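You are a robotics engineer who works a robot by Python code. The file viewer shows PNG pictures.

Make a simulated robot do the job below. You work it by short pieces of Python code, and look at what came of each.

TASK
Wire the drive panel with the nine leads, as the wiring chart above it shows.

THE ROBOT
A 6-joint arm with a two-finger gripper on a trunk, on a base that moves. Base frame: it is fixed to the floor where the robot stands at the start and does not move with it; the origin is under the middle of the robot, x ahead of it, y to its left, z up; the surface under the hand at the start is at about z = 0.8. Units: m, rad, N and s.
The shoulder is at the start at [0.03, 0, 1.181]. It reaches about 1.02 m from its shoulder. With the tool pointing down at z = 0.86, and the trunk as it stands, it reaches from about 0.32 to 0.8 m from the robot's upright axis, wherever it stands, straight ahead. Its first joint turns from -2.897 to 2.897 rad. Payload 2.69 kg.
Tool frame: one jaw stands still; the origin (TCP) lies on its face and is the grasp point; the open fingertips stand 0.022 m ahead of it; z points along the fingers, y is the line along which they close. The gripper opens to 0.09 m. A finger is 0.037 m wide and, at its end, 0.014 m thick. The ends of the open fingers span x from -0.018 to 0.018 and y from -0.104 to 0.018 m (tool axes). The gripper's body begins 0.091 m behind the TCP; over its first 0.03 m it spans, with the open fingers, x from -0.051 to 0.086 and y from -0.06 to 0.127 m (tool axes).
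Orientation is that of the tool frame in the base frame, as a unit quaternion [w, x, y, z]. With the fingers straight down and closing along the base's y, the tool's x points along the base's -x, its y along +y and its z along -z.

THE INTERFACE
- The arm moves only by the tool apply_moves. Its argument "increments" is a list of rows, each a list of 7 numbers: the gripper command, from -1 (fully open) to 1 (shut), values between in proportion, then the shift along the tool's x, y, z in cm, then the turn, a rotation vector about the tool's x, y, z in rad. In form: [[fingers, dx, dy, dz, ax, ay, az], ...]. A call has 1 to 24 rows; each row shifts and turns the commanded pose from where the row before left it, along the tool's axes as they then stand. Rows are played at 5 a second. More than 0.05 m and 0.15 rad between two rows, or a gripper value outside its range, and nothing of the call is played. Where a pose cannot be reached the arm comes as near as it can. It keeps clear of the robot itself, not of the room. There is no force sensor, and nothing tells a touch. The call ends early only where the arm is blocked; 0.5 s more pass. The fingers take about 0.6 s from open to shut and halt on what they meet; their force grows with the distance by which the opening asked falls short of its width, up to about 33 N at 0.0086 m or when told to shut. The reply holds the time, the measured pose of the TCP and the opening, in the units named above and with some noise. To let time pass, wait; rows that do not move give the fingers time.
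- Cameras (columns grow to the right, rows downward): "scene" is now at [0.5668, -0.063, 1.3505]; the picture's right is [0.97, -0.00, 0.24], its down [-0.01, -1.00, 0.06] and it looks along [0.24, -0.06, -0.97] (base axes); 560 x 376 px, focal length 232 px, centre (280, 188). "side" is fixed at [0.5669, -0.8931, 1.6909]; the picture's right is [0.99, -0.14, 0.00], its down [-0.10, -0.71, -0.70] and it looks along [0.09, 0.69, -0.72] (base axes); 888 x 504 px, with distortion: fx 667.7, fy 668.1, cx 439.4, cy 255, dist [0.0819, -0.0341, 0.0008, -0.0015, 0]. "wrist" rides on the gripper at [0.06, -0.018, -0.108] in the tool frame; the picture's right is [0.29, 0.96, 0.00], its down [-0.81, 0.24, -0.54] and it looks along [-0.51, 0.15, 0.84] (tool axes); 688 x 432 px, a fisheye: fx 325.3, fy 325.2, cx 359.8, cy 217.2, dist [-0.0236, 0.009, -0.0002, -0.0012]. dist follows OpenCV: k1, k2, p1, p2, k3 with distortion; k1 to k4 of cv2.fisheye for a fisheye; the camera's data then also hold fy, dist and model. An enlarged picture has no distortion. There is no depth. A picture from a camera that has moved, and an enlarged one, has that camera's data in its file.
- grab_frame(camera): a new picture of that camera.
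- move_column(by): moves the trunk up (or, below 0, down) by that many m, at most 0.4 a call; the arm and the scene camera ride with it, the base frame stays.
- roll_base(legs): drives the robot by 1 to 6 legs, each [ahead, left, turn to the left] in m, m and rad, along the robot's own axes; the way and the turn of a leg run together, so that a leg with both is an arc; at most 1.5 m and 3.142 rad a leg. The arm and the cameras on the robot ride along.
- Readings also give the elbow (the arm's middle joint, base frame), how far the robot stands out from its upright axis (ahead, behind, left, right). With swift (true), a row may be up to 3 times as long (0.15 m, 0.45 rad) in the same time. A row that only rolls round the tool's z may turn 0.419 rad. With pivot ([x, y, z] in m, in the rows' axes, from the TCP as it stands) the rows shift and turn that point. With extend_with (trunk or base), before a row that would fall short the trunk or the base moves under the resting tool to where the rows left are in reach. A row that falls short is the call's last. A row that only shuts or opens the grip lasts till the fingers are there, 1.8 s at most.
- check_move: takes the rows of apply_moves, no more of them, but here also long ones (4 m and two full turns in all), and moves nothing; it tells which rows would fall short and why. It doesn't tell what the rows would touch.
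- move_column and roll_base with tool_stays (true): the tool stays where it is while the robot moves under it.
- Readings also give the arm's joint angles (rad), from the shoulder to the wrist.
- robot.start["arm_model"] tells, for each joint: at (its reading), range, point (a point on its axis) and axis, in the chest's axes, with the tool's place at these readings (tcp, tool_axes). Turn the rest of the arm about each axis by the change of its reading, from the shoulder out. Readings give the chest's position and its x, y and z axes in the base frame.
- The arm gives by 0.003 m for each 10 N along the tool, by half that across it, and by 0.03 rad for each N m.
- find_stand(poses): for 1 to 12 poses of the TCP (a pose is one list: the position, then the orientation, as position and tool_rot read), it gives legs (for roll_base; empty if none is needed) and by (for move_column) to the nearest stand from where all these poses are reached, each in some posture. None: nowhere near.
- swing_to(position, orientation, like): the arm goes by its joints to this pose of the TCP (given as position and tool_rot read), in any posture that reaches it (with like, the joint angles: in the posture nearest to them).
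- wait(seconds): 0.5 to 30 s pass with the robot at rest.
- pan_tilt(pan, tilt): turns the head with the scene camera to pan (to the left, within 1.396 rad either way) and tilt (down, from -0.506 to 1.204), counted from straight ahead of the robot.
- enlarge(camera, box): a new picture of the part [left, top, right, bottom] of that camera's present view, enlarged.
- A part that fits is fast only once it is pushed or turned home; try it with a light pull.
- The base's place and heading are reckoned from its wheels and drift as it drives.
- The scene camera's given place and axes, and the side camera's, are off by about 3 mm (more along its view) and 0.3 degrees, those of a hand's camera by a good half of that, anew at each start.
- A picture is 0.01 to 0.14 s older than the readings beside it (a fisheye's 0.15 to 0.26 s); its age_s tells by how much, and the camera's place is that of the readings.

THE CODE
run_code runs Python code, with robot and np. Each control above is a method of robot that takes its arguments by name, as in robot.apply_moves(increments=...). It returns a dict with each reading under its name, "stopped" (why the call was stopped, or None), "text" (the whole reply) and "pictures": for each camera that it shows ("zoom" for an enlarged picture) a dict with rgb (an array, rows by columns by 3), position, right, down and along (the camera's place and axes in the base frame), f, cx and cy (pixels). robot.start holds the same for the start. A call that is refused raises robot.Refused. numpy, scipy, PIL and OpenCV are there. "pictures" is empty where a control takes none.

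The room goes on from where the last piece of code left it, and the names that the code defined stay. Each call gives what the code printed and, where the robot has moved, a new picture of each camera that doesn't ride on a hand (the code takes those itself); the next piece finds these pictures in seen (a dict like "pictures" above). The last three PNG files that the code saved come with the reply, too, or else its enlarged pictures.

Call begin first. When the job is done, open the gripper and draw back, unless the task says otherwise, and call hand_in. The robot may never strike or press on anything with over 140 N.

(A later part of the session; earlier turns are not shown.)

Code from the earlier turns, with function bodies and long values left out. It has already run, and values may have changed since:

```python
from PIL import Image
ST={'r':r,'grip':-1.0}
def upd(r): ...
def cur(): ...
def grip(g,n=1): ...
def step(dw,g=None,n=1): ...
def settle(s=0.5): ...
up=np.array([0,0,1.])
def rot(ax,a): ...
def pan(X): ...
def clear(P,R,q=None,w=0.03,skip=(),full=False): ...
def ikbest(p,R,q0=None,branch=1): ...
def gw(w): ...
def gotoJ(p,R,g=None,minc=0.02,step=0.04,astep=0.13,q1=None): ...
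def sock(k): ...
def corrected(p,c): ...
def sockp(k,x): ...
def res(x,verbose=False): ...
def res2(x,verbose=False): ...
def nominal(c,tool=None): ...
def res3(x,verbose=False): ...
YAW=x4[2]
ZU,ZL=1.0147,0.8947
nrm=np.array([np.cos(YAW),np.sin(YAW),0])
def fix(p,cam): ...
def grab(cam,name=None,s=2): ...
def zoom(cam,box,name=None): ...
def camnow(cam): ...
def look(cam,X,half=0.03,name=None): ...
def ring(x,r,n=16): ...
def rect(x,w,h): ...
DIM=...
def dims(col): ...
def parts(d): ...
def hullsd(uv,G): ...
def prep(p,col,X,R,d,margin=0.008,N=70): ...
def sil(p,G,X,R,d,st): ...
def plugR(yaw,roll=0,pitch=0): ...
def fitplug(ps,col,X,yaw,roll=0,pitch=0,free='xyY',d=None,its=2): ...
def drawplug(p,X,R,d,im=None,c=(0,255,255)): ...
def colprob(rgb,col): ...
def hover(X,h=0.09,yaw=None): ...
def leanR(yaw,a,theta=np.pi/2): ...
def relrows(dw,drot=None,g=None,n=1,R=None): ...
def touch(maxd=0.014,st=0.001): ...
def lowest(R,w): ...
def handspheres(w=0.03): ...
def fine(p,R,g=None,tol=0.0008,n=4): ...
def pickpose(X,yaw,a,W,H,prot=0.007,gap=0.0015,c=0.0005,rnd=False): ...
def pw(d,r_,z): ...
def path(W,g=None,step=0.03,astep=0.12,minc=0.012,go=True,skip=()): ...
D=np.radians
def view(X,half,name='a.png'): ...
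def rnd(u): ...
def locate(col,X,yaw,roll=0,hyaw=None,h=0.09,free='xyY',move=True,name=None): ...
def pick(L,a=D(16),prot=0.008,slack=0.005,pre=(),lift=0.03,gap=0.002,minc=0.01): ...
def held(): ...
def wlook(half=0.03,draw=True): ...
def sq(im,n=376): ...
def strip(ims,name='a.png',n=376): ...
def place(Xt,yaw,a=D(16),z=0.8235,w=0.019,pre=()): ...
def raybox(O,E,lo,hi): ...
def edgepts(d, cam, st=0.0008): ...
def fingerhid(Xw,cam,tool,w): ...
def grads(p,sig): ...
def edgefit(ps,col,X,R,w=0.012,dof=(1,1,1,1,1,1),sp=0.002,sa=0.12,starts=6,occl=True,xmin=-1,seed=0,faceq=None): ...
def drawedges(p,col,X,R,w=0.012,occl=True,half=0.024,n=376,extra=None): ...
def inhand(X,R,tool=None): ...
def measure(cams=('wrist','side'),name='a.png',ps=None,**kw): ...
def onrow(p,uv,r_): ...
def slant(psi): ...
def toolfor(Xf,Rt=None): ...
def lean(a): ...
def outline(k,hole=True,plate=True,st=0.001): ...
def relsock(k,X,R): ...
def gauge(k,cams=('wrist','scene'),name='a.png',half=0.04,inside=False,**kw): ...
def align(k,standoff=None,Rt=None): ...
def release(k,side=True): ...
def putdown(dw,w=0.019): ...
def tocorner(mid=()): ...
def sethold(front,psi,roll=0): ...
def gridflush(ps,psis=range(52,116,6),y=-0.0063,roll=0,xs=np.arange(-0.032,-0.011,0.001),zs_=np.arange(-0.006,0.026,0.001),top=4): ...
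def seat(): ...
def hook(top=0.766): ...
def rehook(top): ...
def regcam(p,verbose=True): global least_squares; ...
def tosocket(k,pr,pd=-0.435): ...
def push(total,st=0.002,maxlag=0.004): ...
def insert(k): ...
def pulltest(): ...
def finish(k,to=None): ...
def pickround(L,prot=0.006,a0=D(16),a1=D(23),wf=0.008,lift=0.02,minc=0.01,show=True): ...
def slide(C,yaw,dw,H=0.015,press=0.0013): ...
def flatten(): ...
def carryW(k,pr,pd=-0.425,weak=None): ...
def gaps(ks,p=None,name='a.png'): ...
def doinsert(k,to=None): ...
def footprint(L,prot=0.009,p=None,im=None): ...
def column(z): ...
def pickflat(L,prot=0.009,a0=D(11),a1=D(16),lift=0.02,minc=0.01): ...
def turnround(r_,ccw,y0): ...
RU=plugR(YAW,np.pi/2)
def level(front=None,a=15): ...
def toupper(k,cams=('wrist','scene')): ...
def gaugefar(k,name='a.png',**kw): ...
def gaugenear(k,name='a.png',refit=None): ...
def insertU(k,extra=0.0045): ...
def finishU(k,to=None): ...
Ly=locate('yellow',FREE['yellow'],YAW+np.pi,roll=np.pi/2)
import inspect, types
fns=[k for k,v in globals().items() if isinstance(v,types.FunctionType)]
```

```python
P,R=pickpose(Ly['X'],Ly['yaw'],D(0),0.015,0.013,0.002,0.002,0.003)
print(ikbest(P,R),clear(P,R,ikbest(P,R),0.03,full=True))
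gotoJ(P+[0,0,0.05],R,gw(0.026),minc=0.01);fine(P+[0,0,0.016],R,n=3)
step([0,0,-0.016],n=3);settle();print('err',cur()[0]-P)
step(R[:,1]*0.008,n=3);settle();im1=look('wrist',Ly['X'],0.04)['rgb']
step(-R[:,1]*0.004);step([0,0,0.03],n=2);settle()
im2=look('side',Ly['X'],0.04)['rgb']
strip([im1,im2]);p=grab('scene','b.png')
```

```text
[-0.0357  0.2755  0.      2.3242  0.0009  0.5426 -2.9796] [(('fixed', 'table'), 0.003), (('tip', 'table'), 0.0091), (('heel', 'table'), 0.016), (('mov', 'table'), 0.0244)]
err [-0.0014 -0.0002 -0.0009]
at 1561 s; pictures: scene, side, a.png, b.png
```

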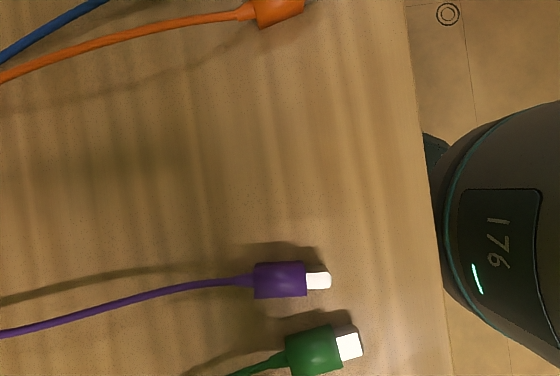

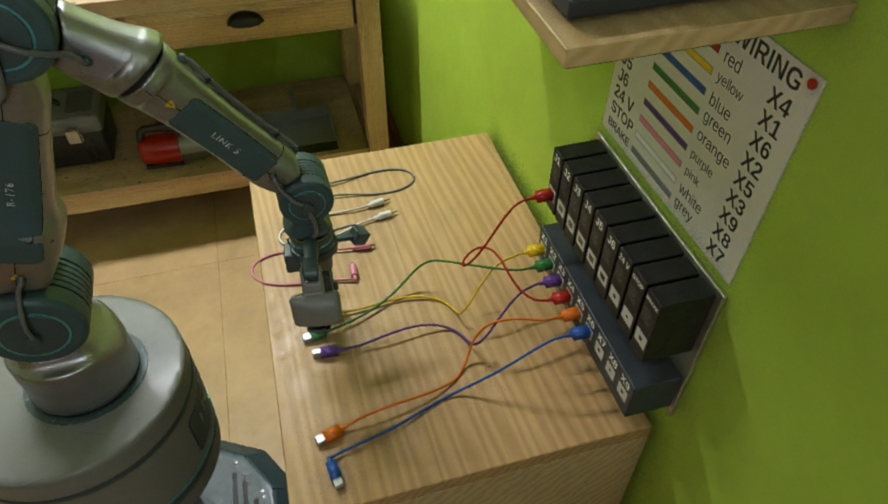

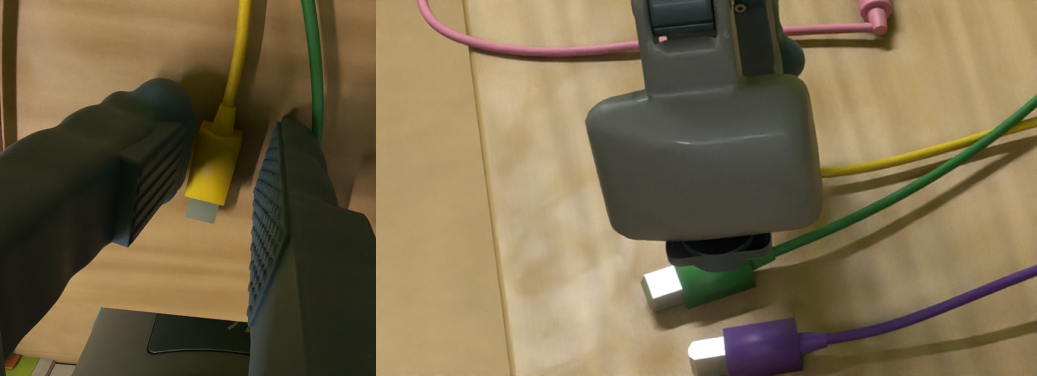

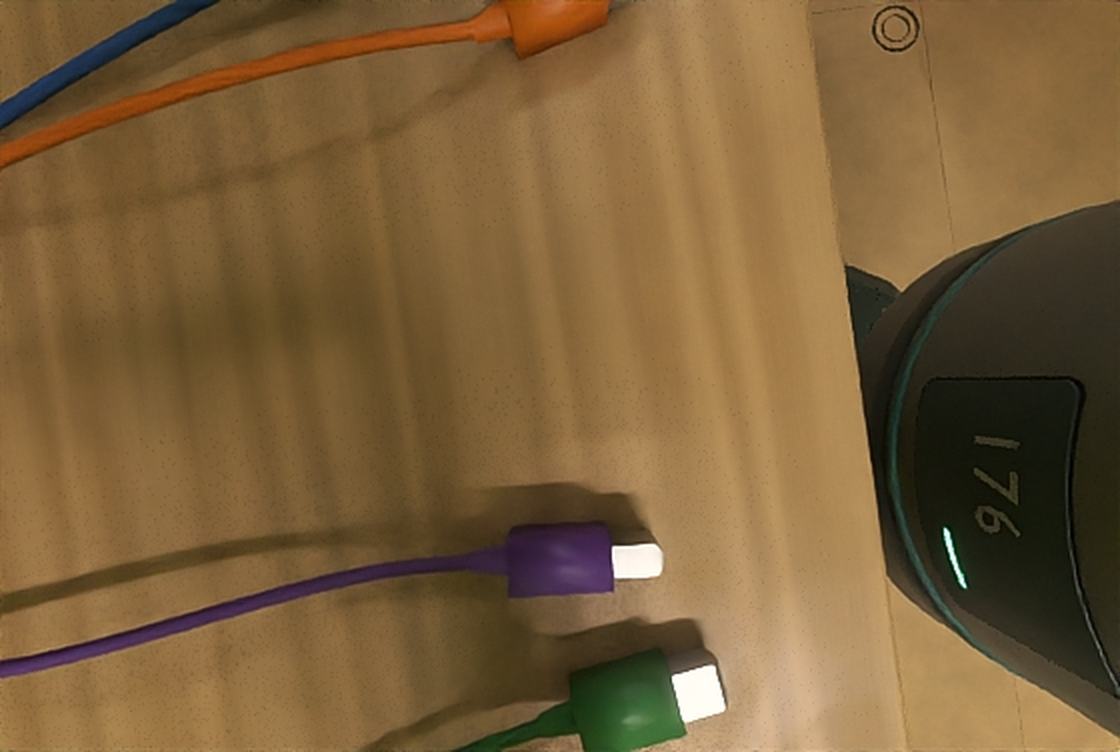

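```python
p=look('wrist',Ly['X'],0.03)
X1,R1,d_,u=fitplug([p],'yellow',Ly['X'],Ly['yaw'],Ly['roll'],its=2);print(rnd(u),X1-Ly['X'])
im0=drawplug(p,X1,R1,d_)
if np.linalg.norm(X1-Ly['X'])<0.0025:
    ims=pickflat(Ly);strip([im0]+ims)
else: strip([im0])
print(ST['r']['joint angles'])
```

```text
{'x': 0.4587, 'y': -0.1516, 'z': 0.8065, 'Y': 3.1594, 'r': 1.5708, 'p': 0.0, 'rms': 0.2163} [-0.0013 -0.0002  0.    ]
err [ 0.0002  0.0019 -0.0015] [ 0.0001 -0.0015 -0.0001] opening 0.0148 0.0145 0.014
[-0.208, 0.291, 0.0, 2.264, -0.414, 0.717, -2.475]
at 1574 s; pictures: scene, side, a.png
```

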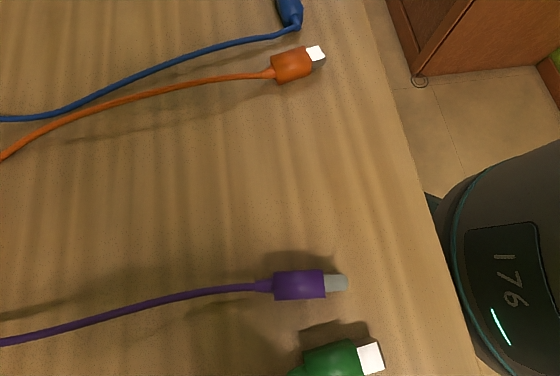

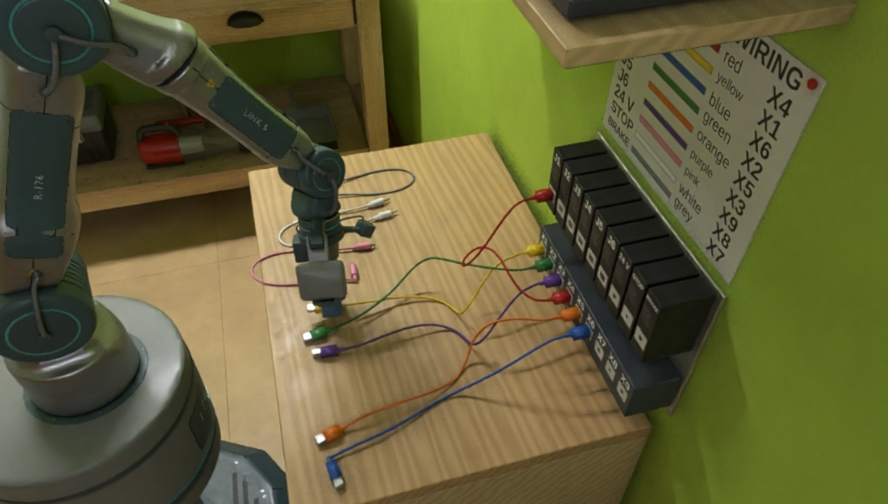

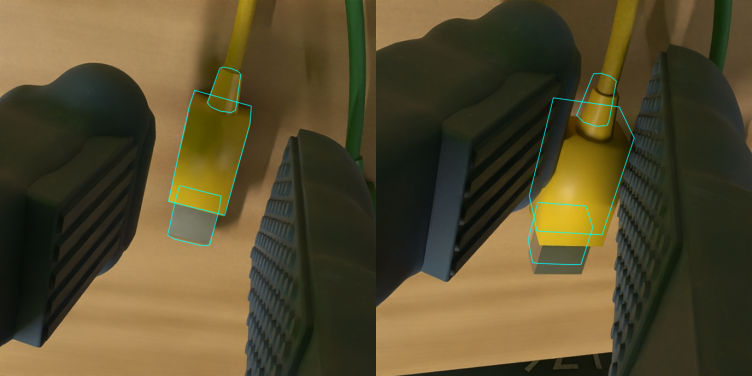

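```python
P,R=cur();print(pan(P))
W=[(pw(-0.355,0.21,0.858),leanR(Ly['yaw']-0.15,D(15))),(pw(-0.335,0.29,0.875),leanR(Ly['yaw']-0.5,D(14)))]
print(path(W,go=False));path(W,step=0.008,astep=0.06);settle(1)
ims=[wlook(0.025)[1]];strip(ims);print(ST['r']['opening']);p=view(pw(-0.2,0.15,0.86),0.2,'b.png')
```

```text
[[-0.3588  0.1689  0.8403]]
(array([-0.3942,  0.3749,  0.    ,  1.9932, -0.1506,  0.9881, -2.0241]), (('fixed', 'table'), 0.0279), np.float64(0.7733627541509088))
0.014
at 1579 s; pictures: scene, side, a.png, b.png
```

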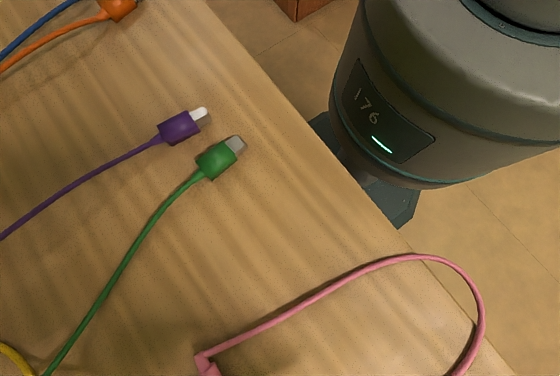

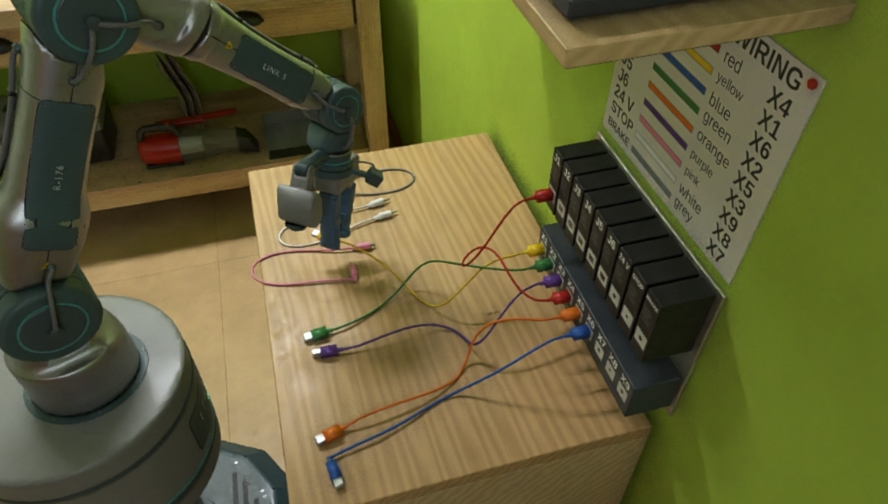

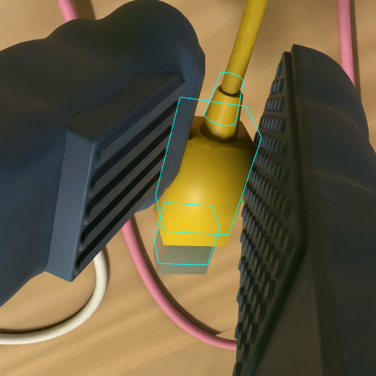

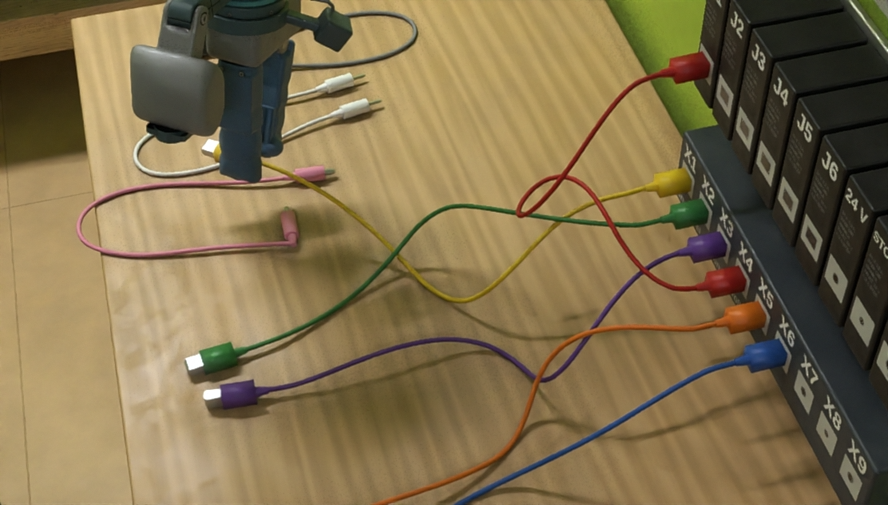

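```python
W=[(pw(-0.315,0.385,0.895),leanR(YAW+np.pi-0.75,D(14)))]
print(path(W,go=False));path(W,step=0.007,astep=0.06);settle(1)
X,R=held();B=X-R[:,0]*0.035;print('tether',np.linalg.norm(B-(sock('X1')-nrm*0.035)))
print(ST['r']['opening']);p=view(pw(-0.2,0.15,0.86),0.2,'b.png');p=grab('wrist','a.png',1)
```

```text
(array([-0.5293,  0.4721,  0.    ,  1.7637, -0.0763,  1.1402, -1.828 ]), (('fixed', 'table'), 0.0605), np.float64(1.0407525655867078))
tether 0.3619463705127725
0.014
at 1583 s; pictures: scene, side, b.png, a.png
```

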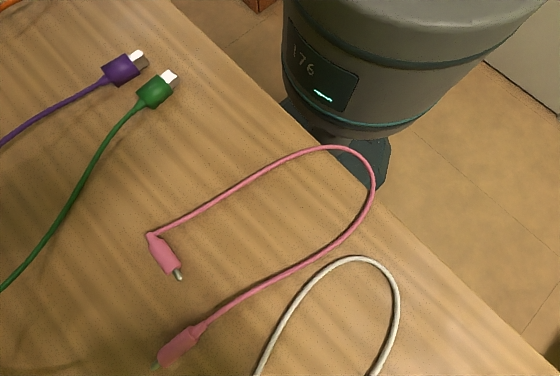

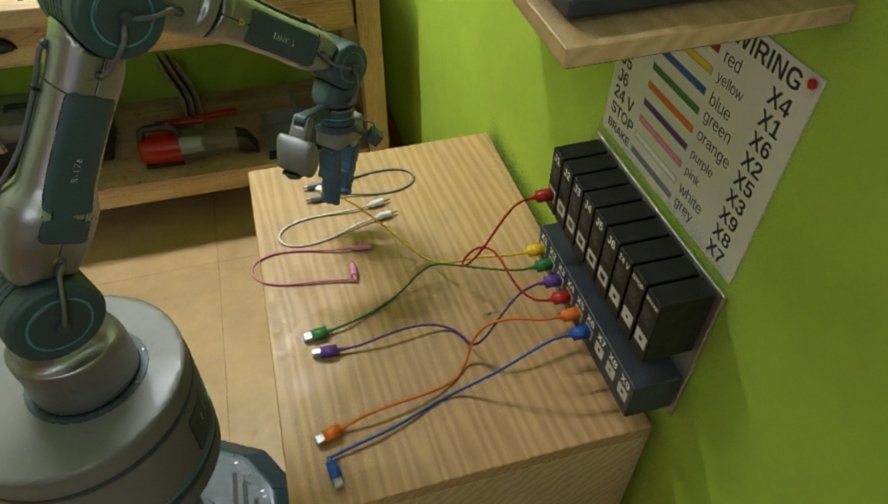

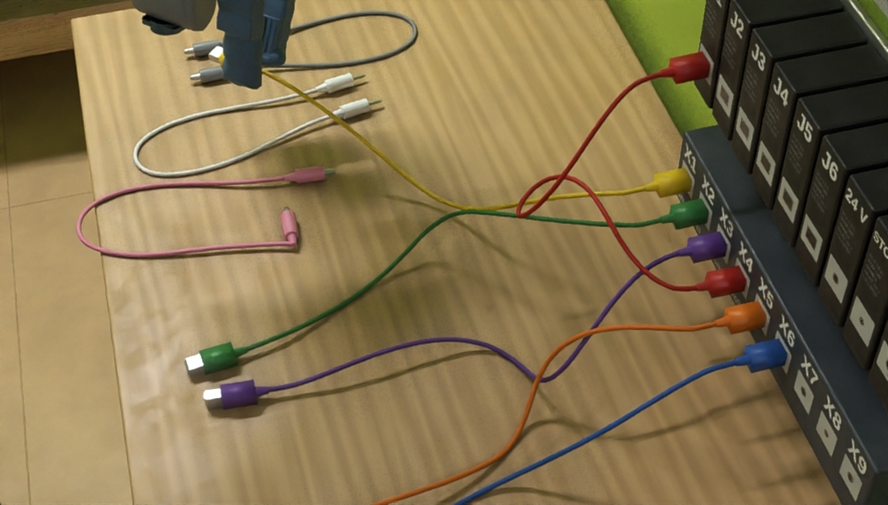

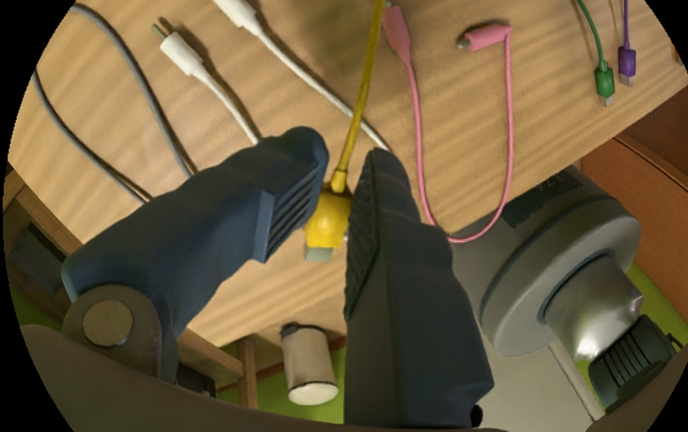

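```python
k='J2';r_=pan(sock(k))[0,1]
W=[(pw(-0.28,0.32,1.0),leanR(YAW+np.pi-1.3,D(10))),(pw(-0.26,0.22,1.05),leanR(YAW+0.9,D(6))),(pw(-0.22,0.13,1.06),leanR(YAW,D(10)))]
print(path(W,go=False));path(W,step=0.013,astep=0.1);column(1.10);upd(robot.pan_tilt(pan=-0.45,tilt=0.55));settle(1)
level([-0.026,-0.008,0.013])
W=[toolfor(pw(-0.10,r_,ZU+0.02),RU),toolfor(sock(k)-nrm*0.056,RU)];print(path(W,go=False));path(W,step=0.012);settle(1)
ims=gaugefar(k,starts=12,sp=0.0015,sa=0.06)
```

```text
(array([ 0.1278,  0.2957,  0.    ,  1.5543,  0.1807,  1.3193, -0.1809]), (('fixed', 'table'), 0.0953), np.float64(1.1797694356179615))
(array([ 0.1522,  0.7554,  0.    ,  1.2152,  0.2757,  1.2253, -0.2587]), (('dark', 'mods'), 0.0336), np.float64(1.0711265801088021))
reg wrist 181 [ 0.2 -0.4 -0.9 -0.3 -1.1  0.4] med 0.08
reg scene 176 [-0.2 -0.7 -0.6  0.9 -0.6  1.7] med 0.07
hand {'front': array([-29.6,  -8.4,  13.3]), 'psi': np.float64(91.5), 'skew': np.float64(0.9), 'roll': np.float64(-71.8)} score 0.646
J2 {'tip': [-39.2, 1.1, -0.0], 'front': [-52.6, 1.0, -0.4], 'yaw': 0.5, 'pitch': 1.6, 'roll': 3.1}
at 1600 s; pictures: scene, side, a.png
```

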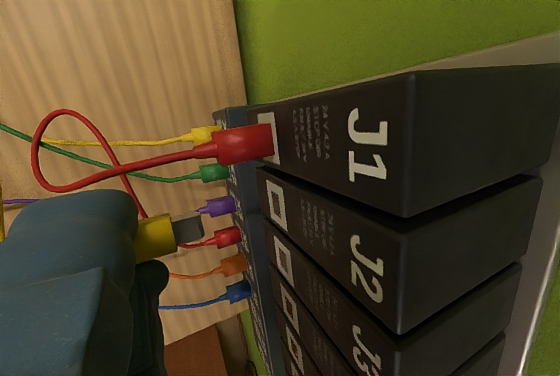

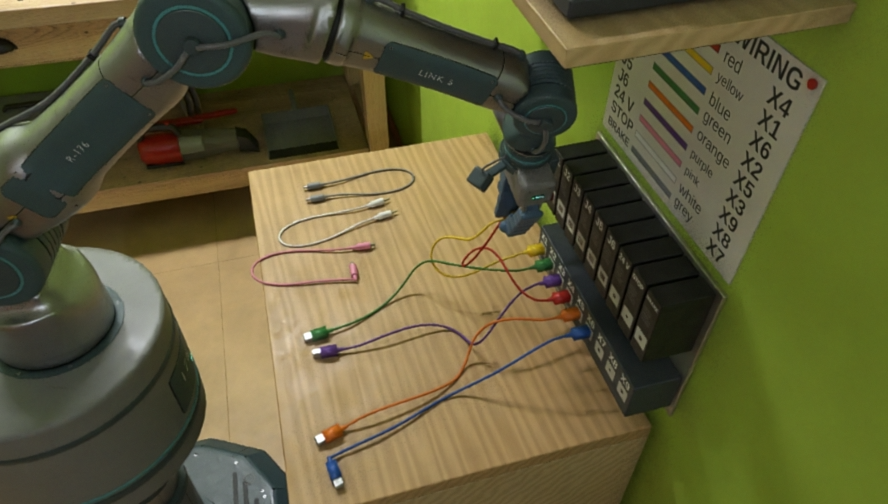

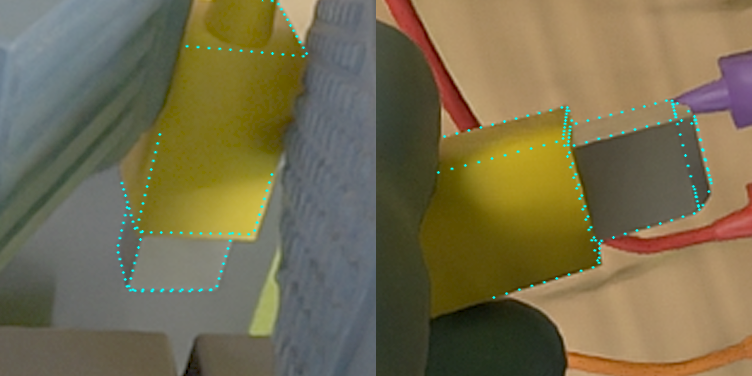

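```python
align(k,0.03);ims=gaugefar(k,name=None,starts=3,sp=0.001,sa=0.03)
ims2=insertU(k);strip(ims+ims2,n=300)
```

```text
reg wrist 178 [-0.4 -0.5 -0.4 -0.5 -1.2  0.6] med 0.07
reg scene 132 [-0.3 -0.7 -0.4  1.1 -0.7  0.8] med 0.07
hand {'front': array([-29. ,  -8.8,  13.8]), 'psi': np.float64(91.9), 'skew': np.float64(0.8), 'roll': np.float64(-72.3)} score 0.616
J2 {'tip': [-30.8, -1.1, -0.5], 'front': [-44.2, -1.1, -0.6], 'yaw': -0.2, 'pitch': 0.4, 'roll': -0.5}
reg wrist 136 [-0.1  0.3 -0.9 -0.1 -1.8  1.8] med 0.05
J2 {'tip': [-5.0, 0.5, 0.3], 'front': [-18.4, 0.6, 0.2], 'yaw': -0.2, 'pitch': 0.2, 'roll': -0.1}
-0.3>-0.0 1.3>0.5 3.0>2.4 4.7>3.4 6.4>4.7 8.0>6.3 | lat 0.4 z 2.6 open 0.014
10.0>7.0 12.0>9.4 14.0>9.0 15.9>10.7 17.9>13.5 | lat 1.2 z 3.3 open 0.014
reg wrist 101 [-0.8 -0.7  0.   0.8 -1.6  1.1] med 0.06
J2 {'tip': [12.1, -0.5, 0.8], 'front': [-1.3, -0.6, 1.0], 'yaw': 0.3, 'pitch': -0.8, 'roll': 0.1}
at 1617 s; pictures: scene, side, a.png
```

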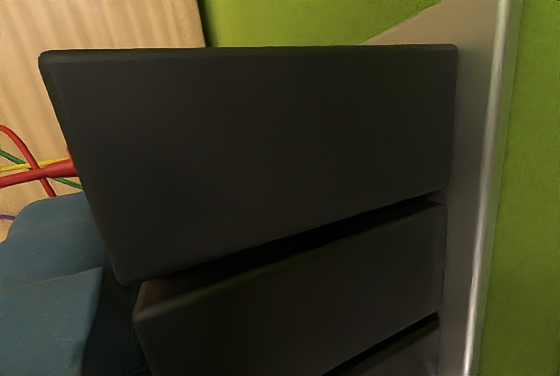

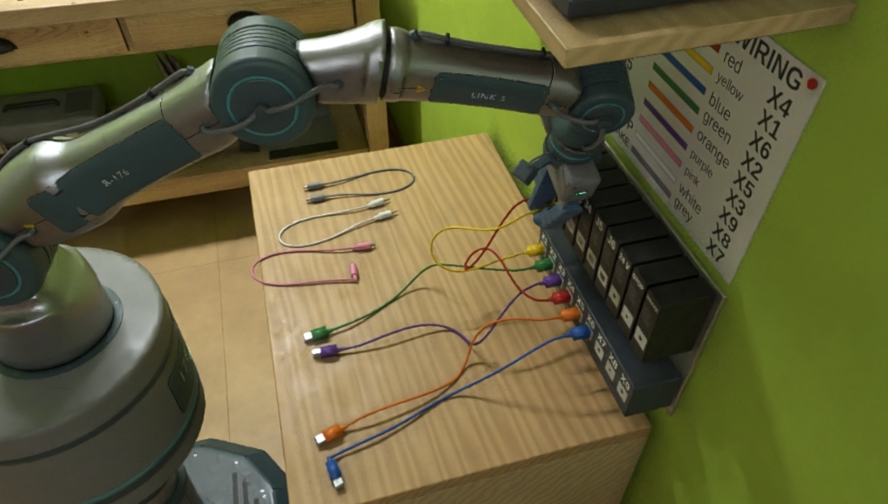

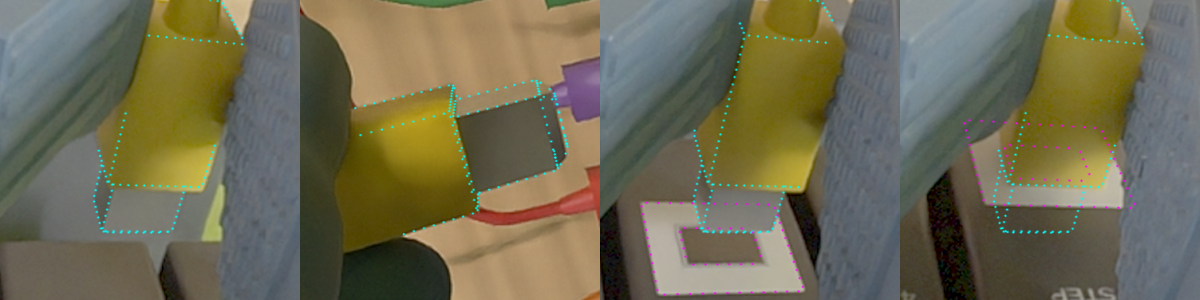

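```python
print(clear(*cur(),np.array(ST['r']['joint angles']),0.015,full=True))
push(0.003,st=0.0015,maxlag=0.008);ims=gaugenear(k,None,refit=(1,0,0,0,0,0));ims.append(view(sock(k)-nrm*0.01,0.06,None)['rgb']);strip(ims)
```

```text
[(('body', 'mods'), 0.0017), (('fixed', 'mods'), 0.0086), (('mov', 'mods'), 0.0092), (('tip', 'mods'), 0.0115), (('dark', 'mods'), 0.0128), (('heel', 'mods'), 0.0153)]
19.4>13.3 20.9>13.4 | lat 0.7 z 1.3 open 0.014
reg wrist 108 [ 0.1  0.6 -0.7 -0.6 -1.7  0.5] med 0.06
J2 {'tip': [12.9, -0.4, 0.4], 'front': [-0.5, -0.5, 0.7], 'yaw': 0.4, 'pitch': -1.2, 'roll': -0.2}
at 1618 s; pictures: scene, side, a.png
```

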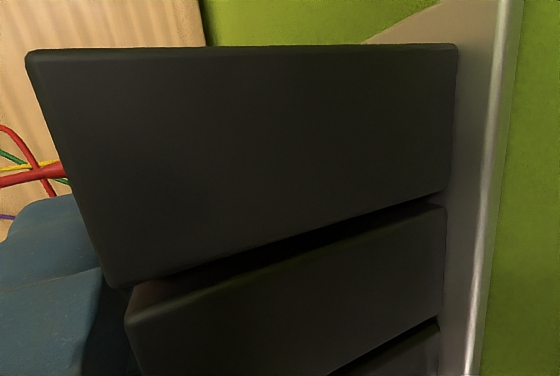

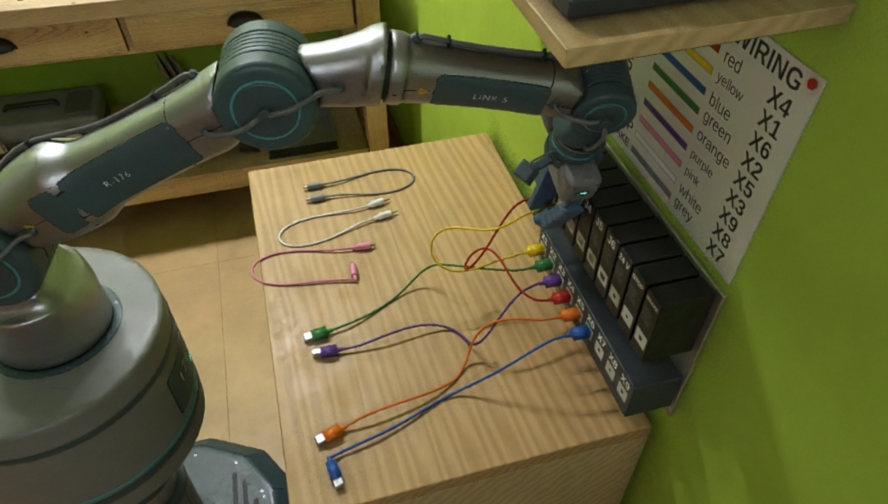

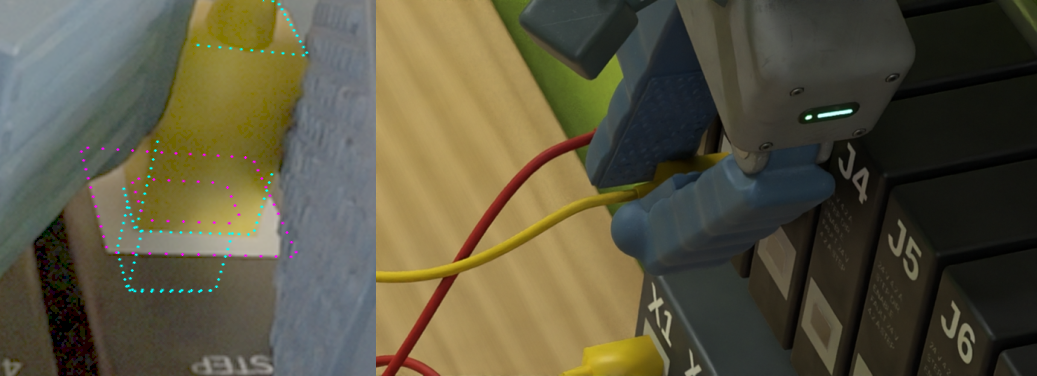

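```python
ok=finishU(k);print(ok)
if ok:
    ims=gaps(['J1','J2'])
    column(0.98)
    Lb=locate('blue',pw(-0.41,-0.155,0.8),YAW-np.pi/2,roll=0,hyaw=YAW-np.pi/2,name='b.png')
```

```text
19.0>13.4 17.0>13.4 15.1>13.3 13.1>13.1 11.2>13.0 | lat 2.0 z 1.3 open 0.014
13.8>13.0 16.4>13.2 | lat 2.0 z 1.7 open 0.014
13.7>13.1 | lat 2.0 z 1.6 open 0.014
give 0.4
True
depth of shoulder (mm) {'J1': -0.0, 'J2': -0.1}
blue {'x': 0.4872, 'y': -0.4496, 'z': 0.8075, 'Y': -1.2466, 'r': 0.0, 'p': 0.0, 'rms': 0.2563} [-0.3999 -0.1201  0.8075]
at 1642 s; pictures: scene, side, a.png, b.png
```

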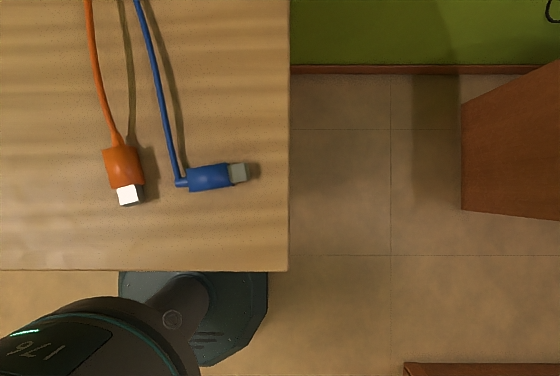

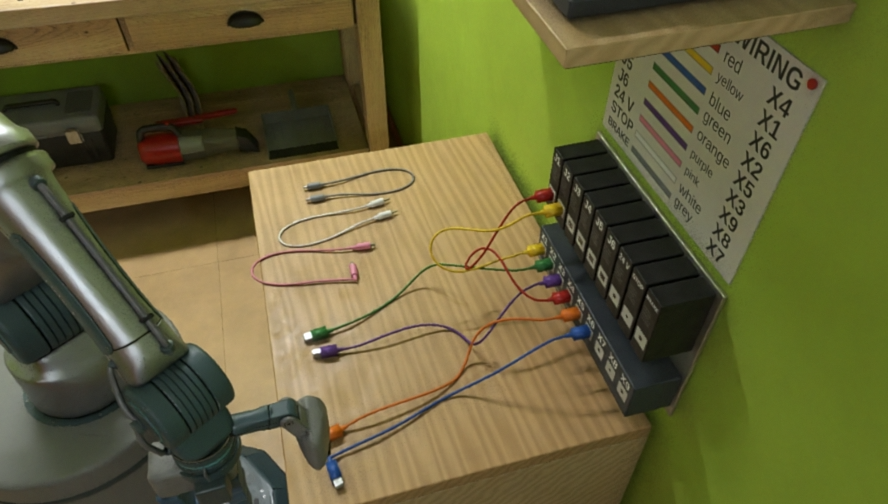

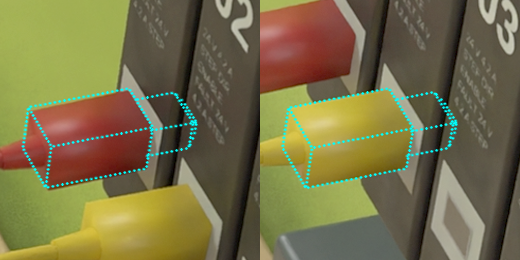

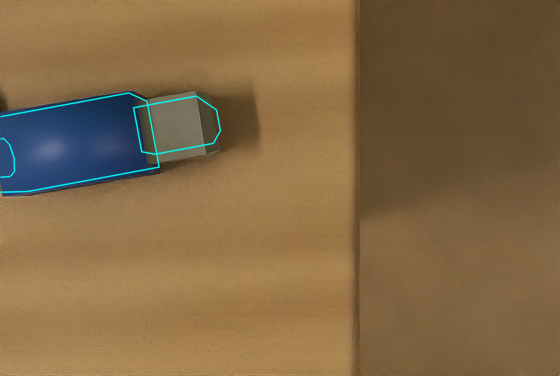

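```python
Lb=locate('blue',Lb['X'],Lb['yaw'],roll=np.pi/2,move=False)
im=footprint(Lb,prot=-0.012)
L2=locate('blue',Lb['X'],Lb['yaw'],roll=0,move=False)
Image.fromarray(np.hstack([im,L2['im']])).save('a.png')
for pr in(-0.012,):
    P,R=pickpose(Lb['X'],Lb['yaw'],D(16),0.015,0.013,pr);q=ikbest(P,R);print(q,clear(P,R,q,0.02,full=True))
```

```text
blue {'x': 0.4867, 'y': -0.4497, 'z': 0.8065, 'Y': -1.2904, 'r': 1.5708, 'p': 0.0, 'rms': 0.317} [-0.4004 -0.1201  0.8065]
blue {'x': 0.4871, 'y': -0.4501, 'z': 0.8075, 'Y': -1.2695, 'r': 0.0, 'p': 0.0, 'rms': 0.3256} [-0.4001 -0.1206  0.8075]
[0.7717 0.3336 0.     2.2683 0.5551 0.4258 0.1575] [(('tip', 'table'), 0.0003), (('fixed', 'table'), 0.0005), (('heel', 'table'), 0.0017), (('mov', 'table'), 0.0119)]
at 1642 s; pictures: a.png
```

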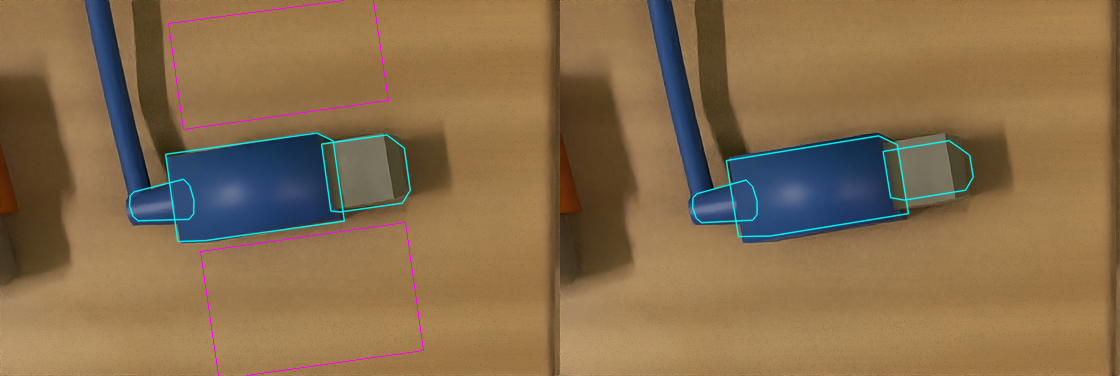

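```python
ims=pickflat(Lb,prot=-0.012,lift=0.012)
def replant(Bt,yaw,y0,a=D(16),w=0.020,n=4,lift=0.012):
    # move the held plug so that its boot tip is at Bt (xy), heading yaw; then set it down
    X,Rp=held();P,R=cur();B0=X-0.035*np.array([np.cos(y0),np.sin(y0),0]);W=[];Bt=np.array([Bt[0],Bt[1],B0[2]])
    for f in np.arange(1,n+1)/n:
        M=rot(up,(yaw-y0)*f);W.append((B0+(Bt-B0)*f+M@(P-B0),M@R))
    print(path(W,go=False));path(W,step=0.008,astep=0.08,minc=0.003);settle(1)
    im=wlook(0.03)[1];P,R=cur();step([0,0,-lift+0.0015],n=2);settle();X=held()[0]
    grip(gw(w),2);ST['hold']=None;step(-R[:,2]*0.012+R[:,1]*0.0015);step(-R[:,2]*0.03,n=2);step([0,0,0.03],n=2);return X,im
strip(ims);print(pan(cur()[0]))
```

```text
err [-0.0002 -0.0028 -0.0012] [ 0.0001 -0.0024  0.0014] opening 0.0146 0.0143 0.0143
[[-0.3963 -0.1136  0.8322]]
at 1653 s; pictures: scene, side, a.png
```

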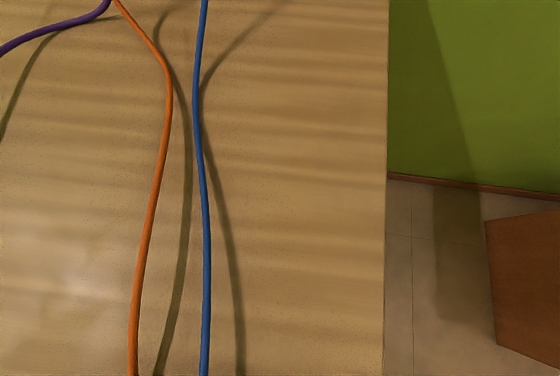

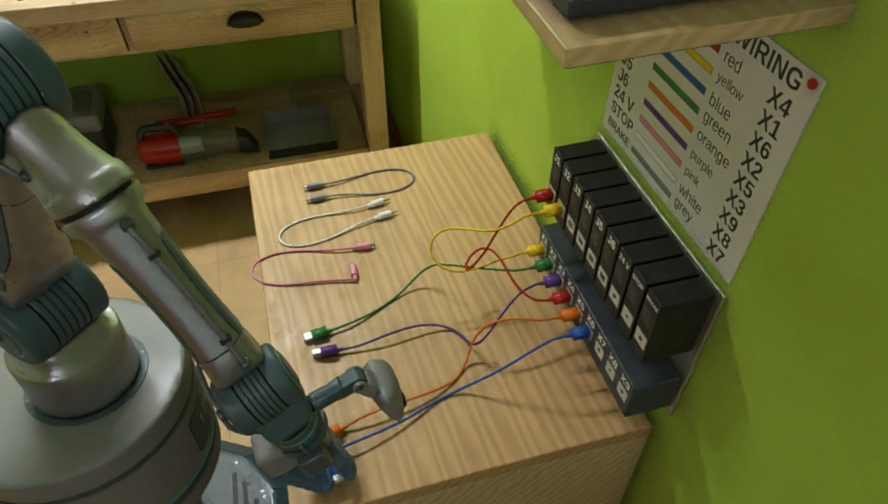

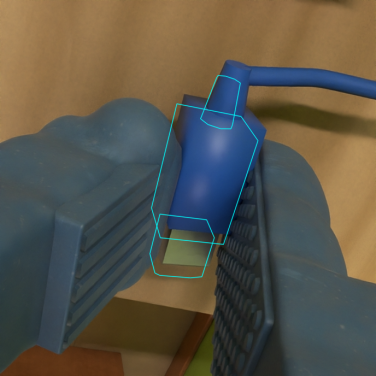

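```python
yb=YAW-np.pi+0.2
Xb,im=replant(pw(-0.388,-0.122,0.8),yb,Lb['yaw'])
p=look('wrist',Xb-0.01*np.array([np.cos(yb),np.sin(yb),0]),0.04);strip([im,p['rgb']])
```

```text
(array([ 0.6133,  0.2927,  0.    ,  2.2908, -0.5109,  0.401 ,  2.7747]), (('fixed', 'table'), 0.011), np.float64(0.26519232275754834))
at 1663 s; pictures: scene, side, a.png
```

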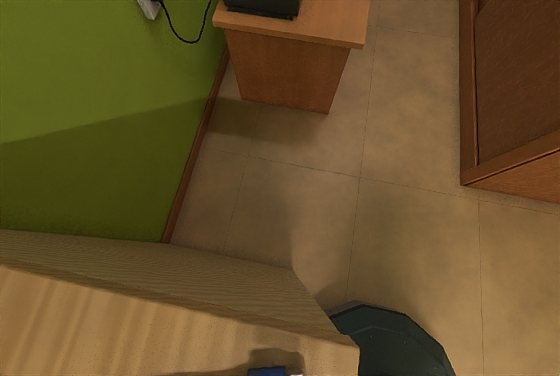

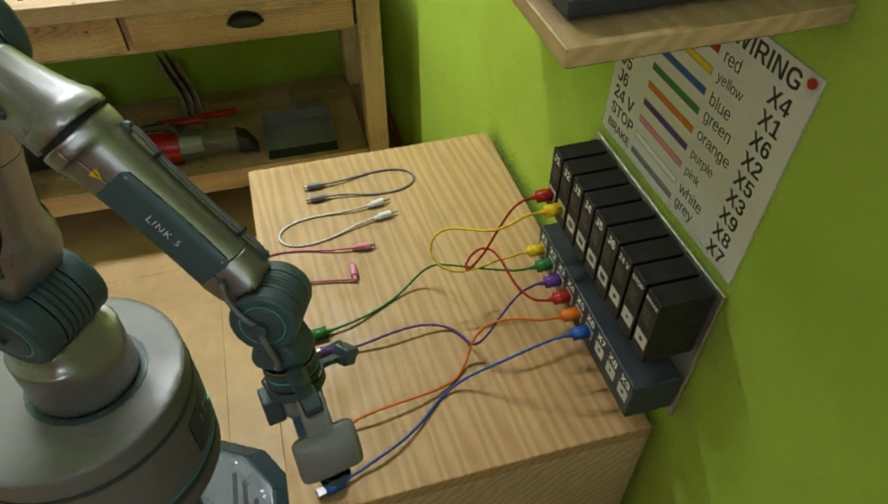

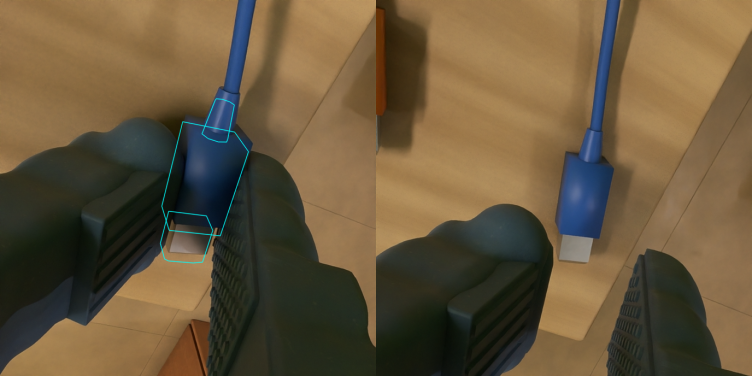

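```python
Lb=locate('blue',Xb,yb,roll=np.pi/2,hyaw=YAW-np.pi/2)
Image.fromarray(footprint(Lb)).save('a.png')
for a in(11,16):
    P,R=pickpose(Lb['X'],Lb['yaw'],D(a),0.015,0.013,0.009);q=ikbest(P,R);print(q,clear(P,R,q,0.02,full=True))
print(ST['r']['joint angles'],robot.start['arm_model']['joints'][6]['range'] if 'joints' in robot.start['arm_model'] else robot.start['arm_model'])
```

```text
blue {'x': 0.4715, 'y': -0.4631, 'z': 0.8065, 'Y': -2.7359, 'r': 1.5708, 'p': 0.0, 'rms': 0.1949} [-0.4174 -0.1313  0.8065]
[ 0.6102  0.3599  0.      2.2032 -0.2872  0.4465  2.5107] [(('fixed', 'table'), 0.0005), (('tip', 'table'), 0.0029), (('heel', 'table'), 0.0055), (('mov', 'table'), 0.0157)]
[ 0.5772  0.3444  0.      2.2533 -0.5181  0.3787  2.7599] [(('tip', 'table'), 0.0003), (('fixed', 'table'), 0.0005), (('heel', 'table'), 0.0017), (('mov', 'table'), 0.0119)]
[0.944, 0.072, 0.0, 2.346, 0.0, 0.723, 0.623] {'at': [0.32411, 0.318, 0.0, 1.4591, 0.00035, 1.36293, -0.32411], 'range': [[-2.86234, 2.86234], [-1.46608, 2.05949], [0.0, 0.0], [0.03491, 2.56563], [-2.86234, 2.86234], [-2.00713, 2.00713], [-3.00197, 3.00197]], 'point': [[0.0273, 0.0008, -0.1724], [0.0268, 0.0009, 0.0007], [0.0626, -0.0111, 0.1164], [0.1816, -0.0511, 0.3741], [0.3005, -0.091, 0.3886], [0.5368, -0.1704, 0.3371], [0.5371, -0.1705, 0.2671]], 'axis': [[0.0027, -0.0008, -1.0], [0.3184, 0.948, 0.0001], [0.0, 0.0, 0.0], [0.3184, 0.948, 0.0001], [0.9284, -0.3118, -0.2021], [0.3185, 0.9479, 0.0005], [0.0042, -0.0009, -1.0]], 'slides': [False, False, False, False, False, False, False], 'tcp': [0.5378, -0.1706, 0.0991], 'tool_axes': [[-1.0, 0.0, -0.0042], [0.0, 1.0, -0.0009], [0.0042, -0.0009, -1.0]]}
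at 1666 s; pictures: scene, side, a.png
```

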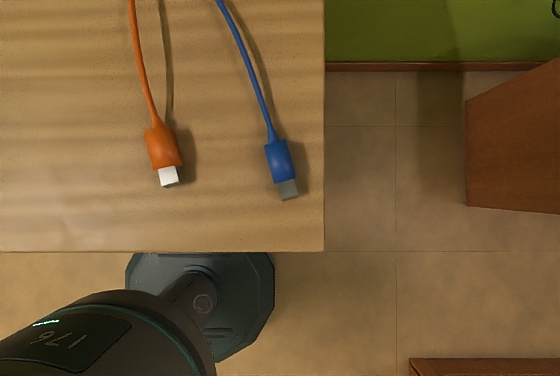

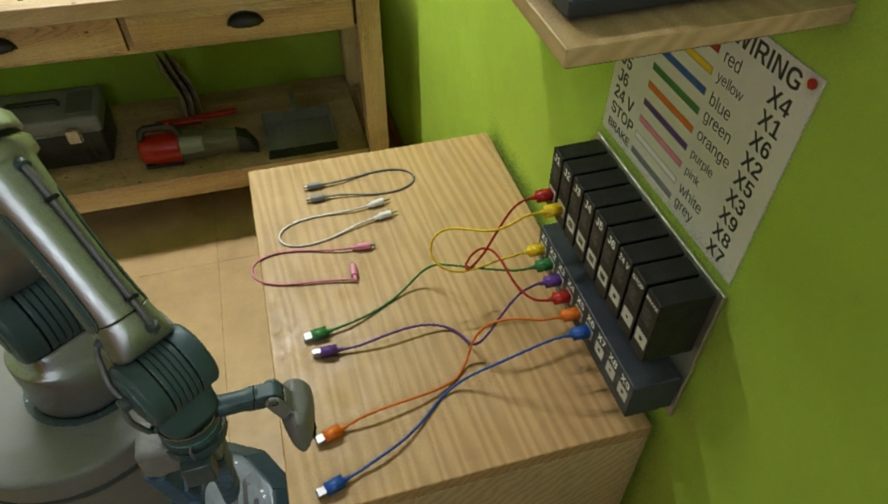

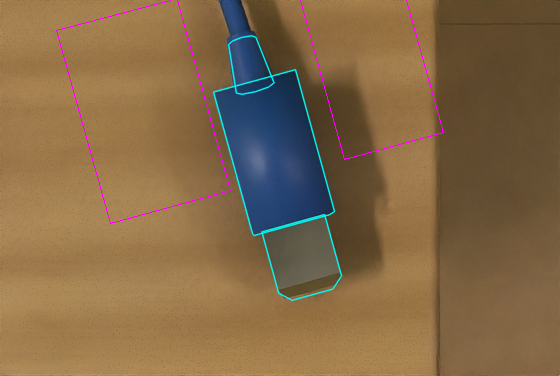

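```python
k='J3';r_=pan(sock(k))[0,1]
ims=pickflat(Lb);print(ST['r']['joint angles'])
def toU(k,y0,ccw,zc=1.10):
    r_=pan(sock(k))[0,1];y0=y0%(2*np.pi);y1=YAW+2*np.pi if ccw else YAW;P=pan(cur()[0])[0]
    W=[(pw(P[0]+0.04,P[1],0.90),leanR(y0+(y1-y0)*0.1,D(12))),(pw(-0.30,P[1]*0.7+r_*0.3,1.0),leanR(y0+(y1-y0)*0.5,D(6))),(pw(-0.24,P[1]*0.3+r_*0.7,1.06),leanR(y1,D(10)))]
    print(path(W,go=False));path(W,step=0.015,astep=0.1);column(zc);upd(robot.pan_tilt(pan=-0.45,tilt=0.55));settle(1)
    level([-0.028,-0.008,0.0135],a=17)
    W=[toolfor(pw(-0.10,r_-0.004,ZU+0.02),RU),toolfor(sock(k)-nrm*0.056,RU)];print(path(W,go=False));path(W,step=0.012);settle(1)
    return gaugefar(k,name=None,starts=12,sp=0.0015,sa=0.06)
if 0.0125<ST['r']['opening']<0.016:
    ims+=toU(k,Lb['yaw'],True)
strip(ims)
```

```text
err [ 0.0016 -0.0004 -0.0006] [ 0.     -0.0006  0.0012] opening 0.0147 0.0141 0.0141
[0.581, 0.29, 0.0, 2.253, -0.468, 0.424, 2.698]
(array([ 0.3476,  0.3162,  0.    ,  1.5226,  0.1666,  1.3669, -0.3921]), (('fixed', 'table'), 0.0485), np.float64(0.5082086810340878))
(array([ 0.2185,  0.769 ,  0.    ,  1.1838,  0.303 ,  1.2699, -0.3262]), (('dark', 'mods'), 0.0352), np.float64(1.1189596602701026))
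reg wrist 189 [-0.2 -0.4  0.1 -0.5 -0.3  0.4] med 0.09
reg scene 178 [-0.2 -0.7 -0.5  1.1 -0.3  1.1] med 0.08
hand {'front': array([-27.6,  -9. ,  14.1]), 'psi': np.float64(89.8), 'skew': np.float64(-0.5), 'roll': np.float64(-70.6)} score 0.648
J3 {'tip': [-44.5, -0.9, -1.0], 'front': [-57.9, -0.8, -0.9], 'yaw': -0.2, 'pitch': -0.3, 'roll': 2.3}
at 1696 s; pictures: scene, side, a.png
```

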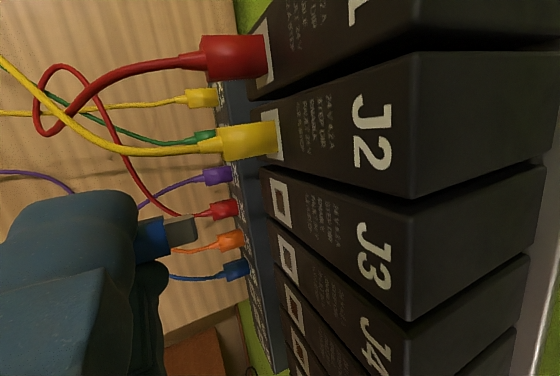

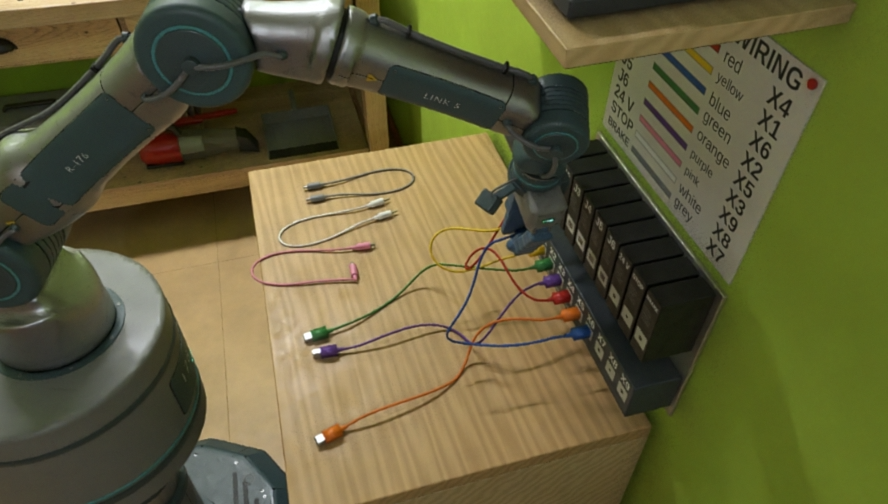

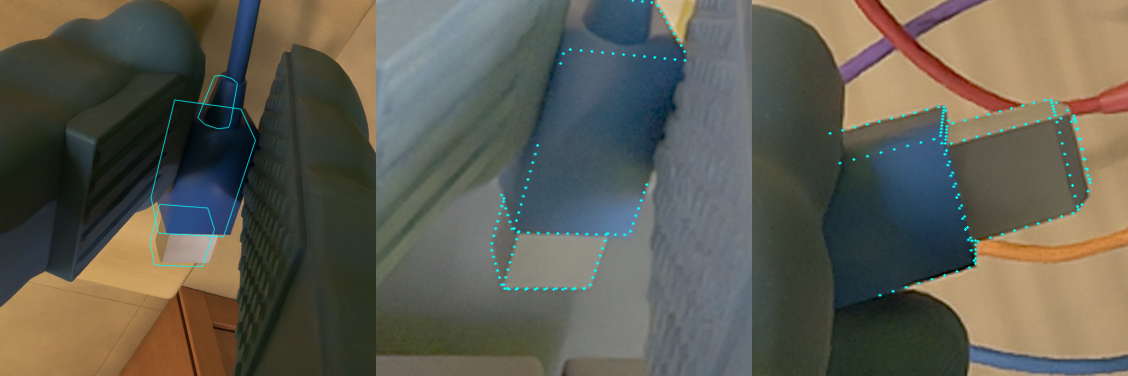

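```python
def caplean(mx=17.5):
    X,R=ST['meas'];P,Q=cur();l=90+inhand(X,R)['roll'];ex=min(max(0,l-mx),2.2)
    if ex>0:
        c=[rot([1,0,0],s*D(ex)) for s in(1,-1)];M=min(c,key=lambda M:inhand(X,R@M)['roll'])
        ST['meas']=(X,R@M);ST['hold']['R']=ST['hold']['R']@M;ST['inw']=(ST['inw'][0],ST['inw'][1]@M)
    print('lean',round(l,1),'->',round(90+inhand(*ST['meas'])['roll'],1))
def putU(k):
    caplean();align(k,0.033);ims=gaugefar(k,name=None,starts=3,sp=0.001,sa=0.03);caplean()
    ims+=insertU(k)
    if ST['got']>0.009: push(0.003,st=0.0015,maxlag=0.008);ims[-1:]=gaugenear(k,None,refit=(1,0,0,0,0,0))
    strip(ims,n=300)
putU(k)
```

```text
lean 19.4 -> 17.5
reg wrist 184 [ 0.2  0.1 -0.3 -1.7  1.   0. ] med 0.09
reg scene 143 [-0.2 -0.7 -0.5  0.8 -0.6  0.8] med 0.05
hand {'front': array([-27.6,  -9. ,  13.3]), 'psi': np.float64(89.0), 'skew': np.float64(-1.1), 'roll': np.float64(-70.2)} score 0.648
J3 {'tip': [-33.0, -0.2, -0.5], 'front': [-46.4, -0.0, -0.2], 'yaw': -0.5, 'pitch': -1.2, 'roll': 2.7}
lean 19.8 -> 17.6
reg wrist 150 [ 0.2  0.9 -0.7 -0.3 -0.4 -0.3] med 0.06
J3 {'tip': [-6.0, 1.4, 0.0], 'front': [-19.4, 1.4, 0.0], 'yaw': 0.1, 'pitch': -0.0, 'roll': -0.3}
-0.3>0.3 1.3>1.6 3.0>3.7 4.7>4.5 6.4>5.8 8.0>8.0 | lat -0.2 z -0.8 open 0.0141
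10.0>9.4 12.0>9.4 14.0>13.1 15.9>13.0 17.9>13.3 | lat 0.4 z 0.0 open 0.0141
reg wrist 136 [-0.7  0.3 -0.9  0.9 -0.5 -1.4] med 0.08
J3 {'tip': [16.3, -0.0, -0.6], 'front': [2.9, -0.0, -0.4], 'yaw': -0.1, 'pitch': -1.0, 'roll': 0.1}
19.4>13.3 20.9>14.6 | lat -0.7 z -0.6 open 0.0141
reg wrist 139 [ 0.3  0.2 -0.9  0.9  0.4 -0.8] med 0.07
J3 {'tip': [13.4, -0.1, -0.6], 'front': [0.0, -0.0, -0.4], 'yaw': -0.1, 'pitch': -1.1, 'roll': 0.2}
at 1714 s; pictures: scene, side, a.png
```

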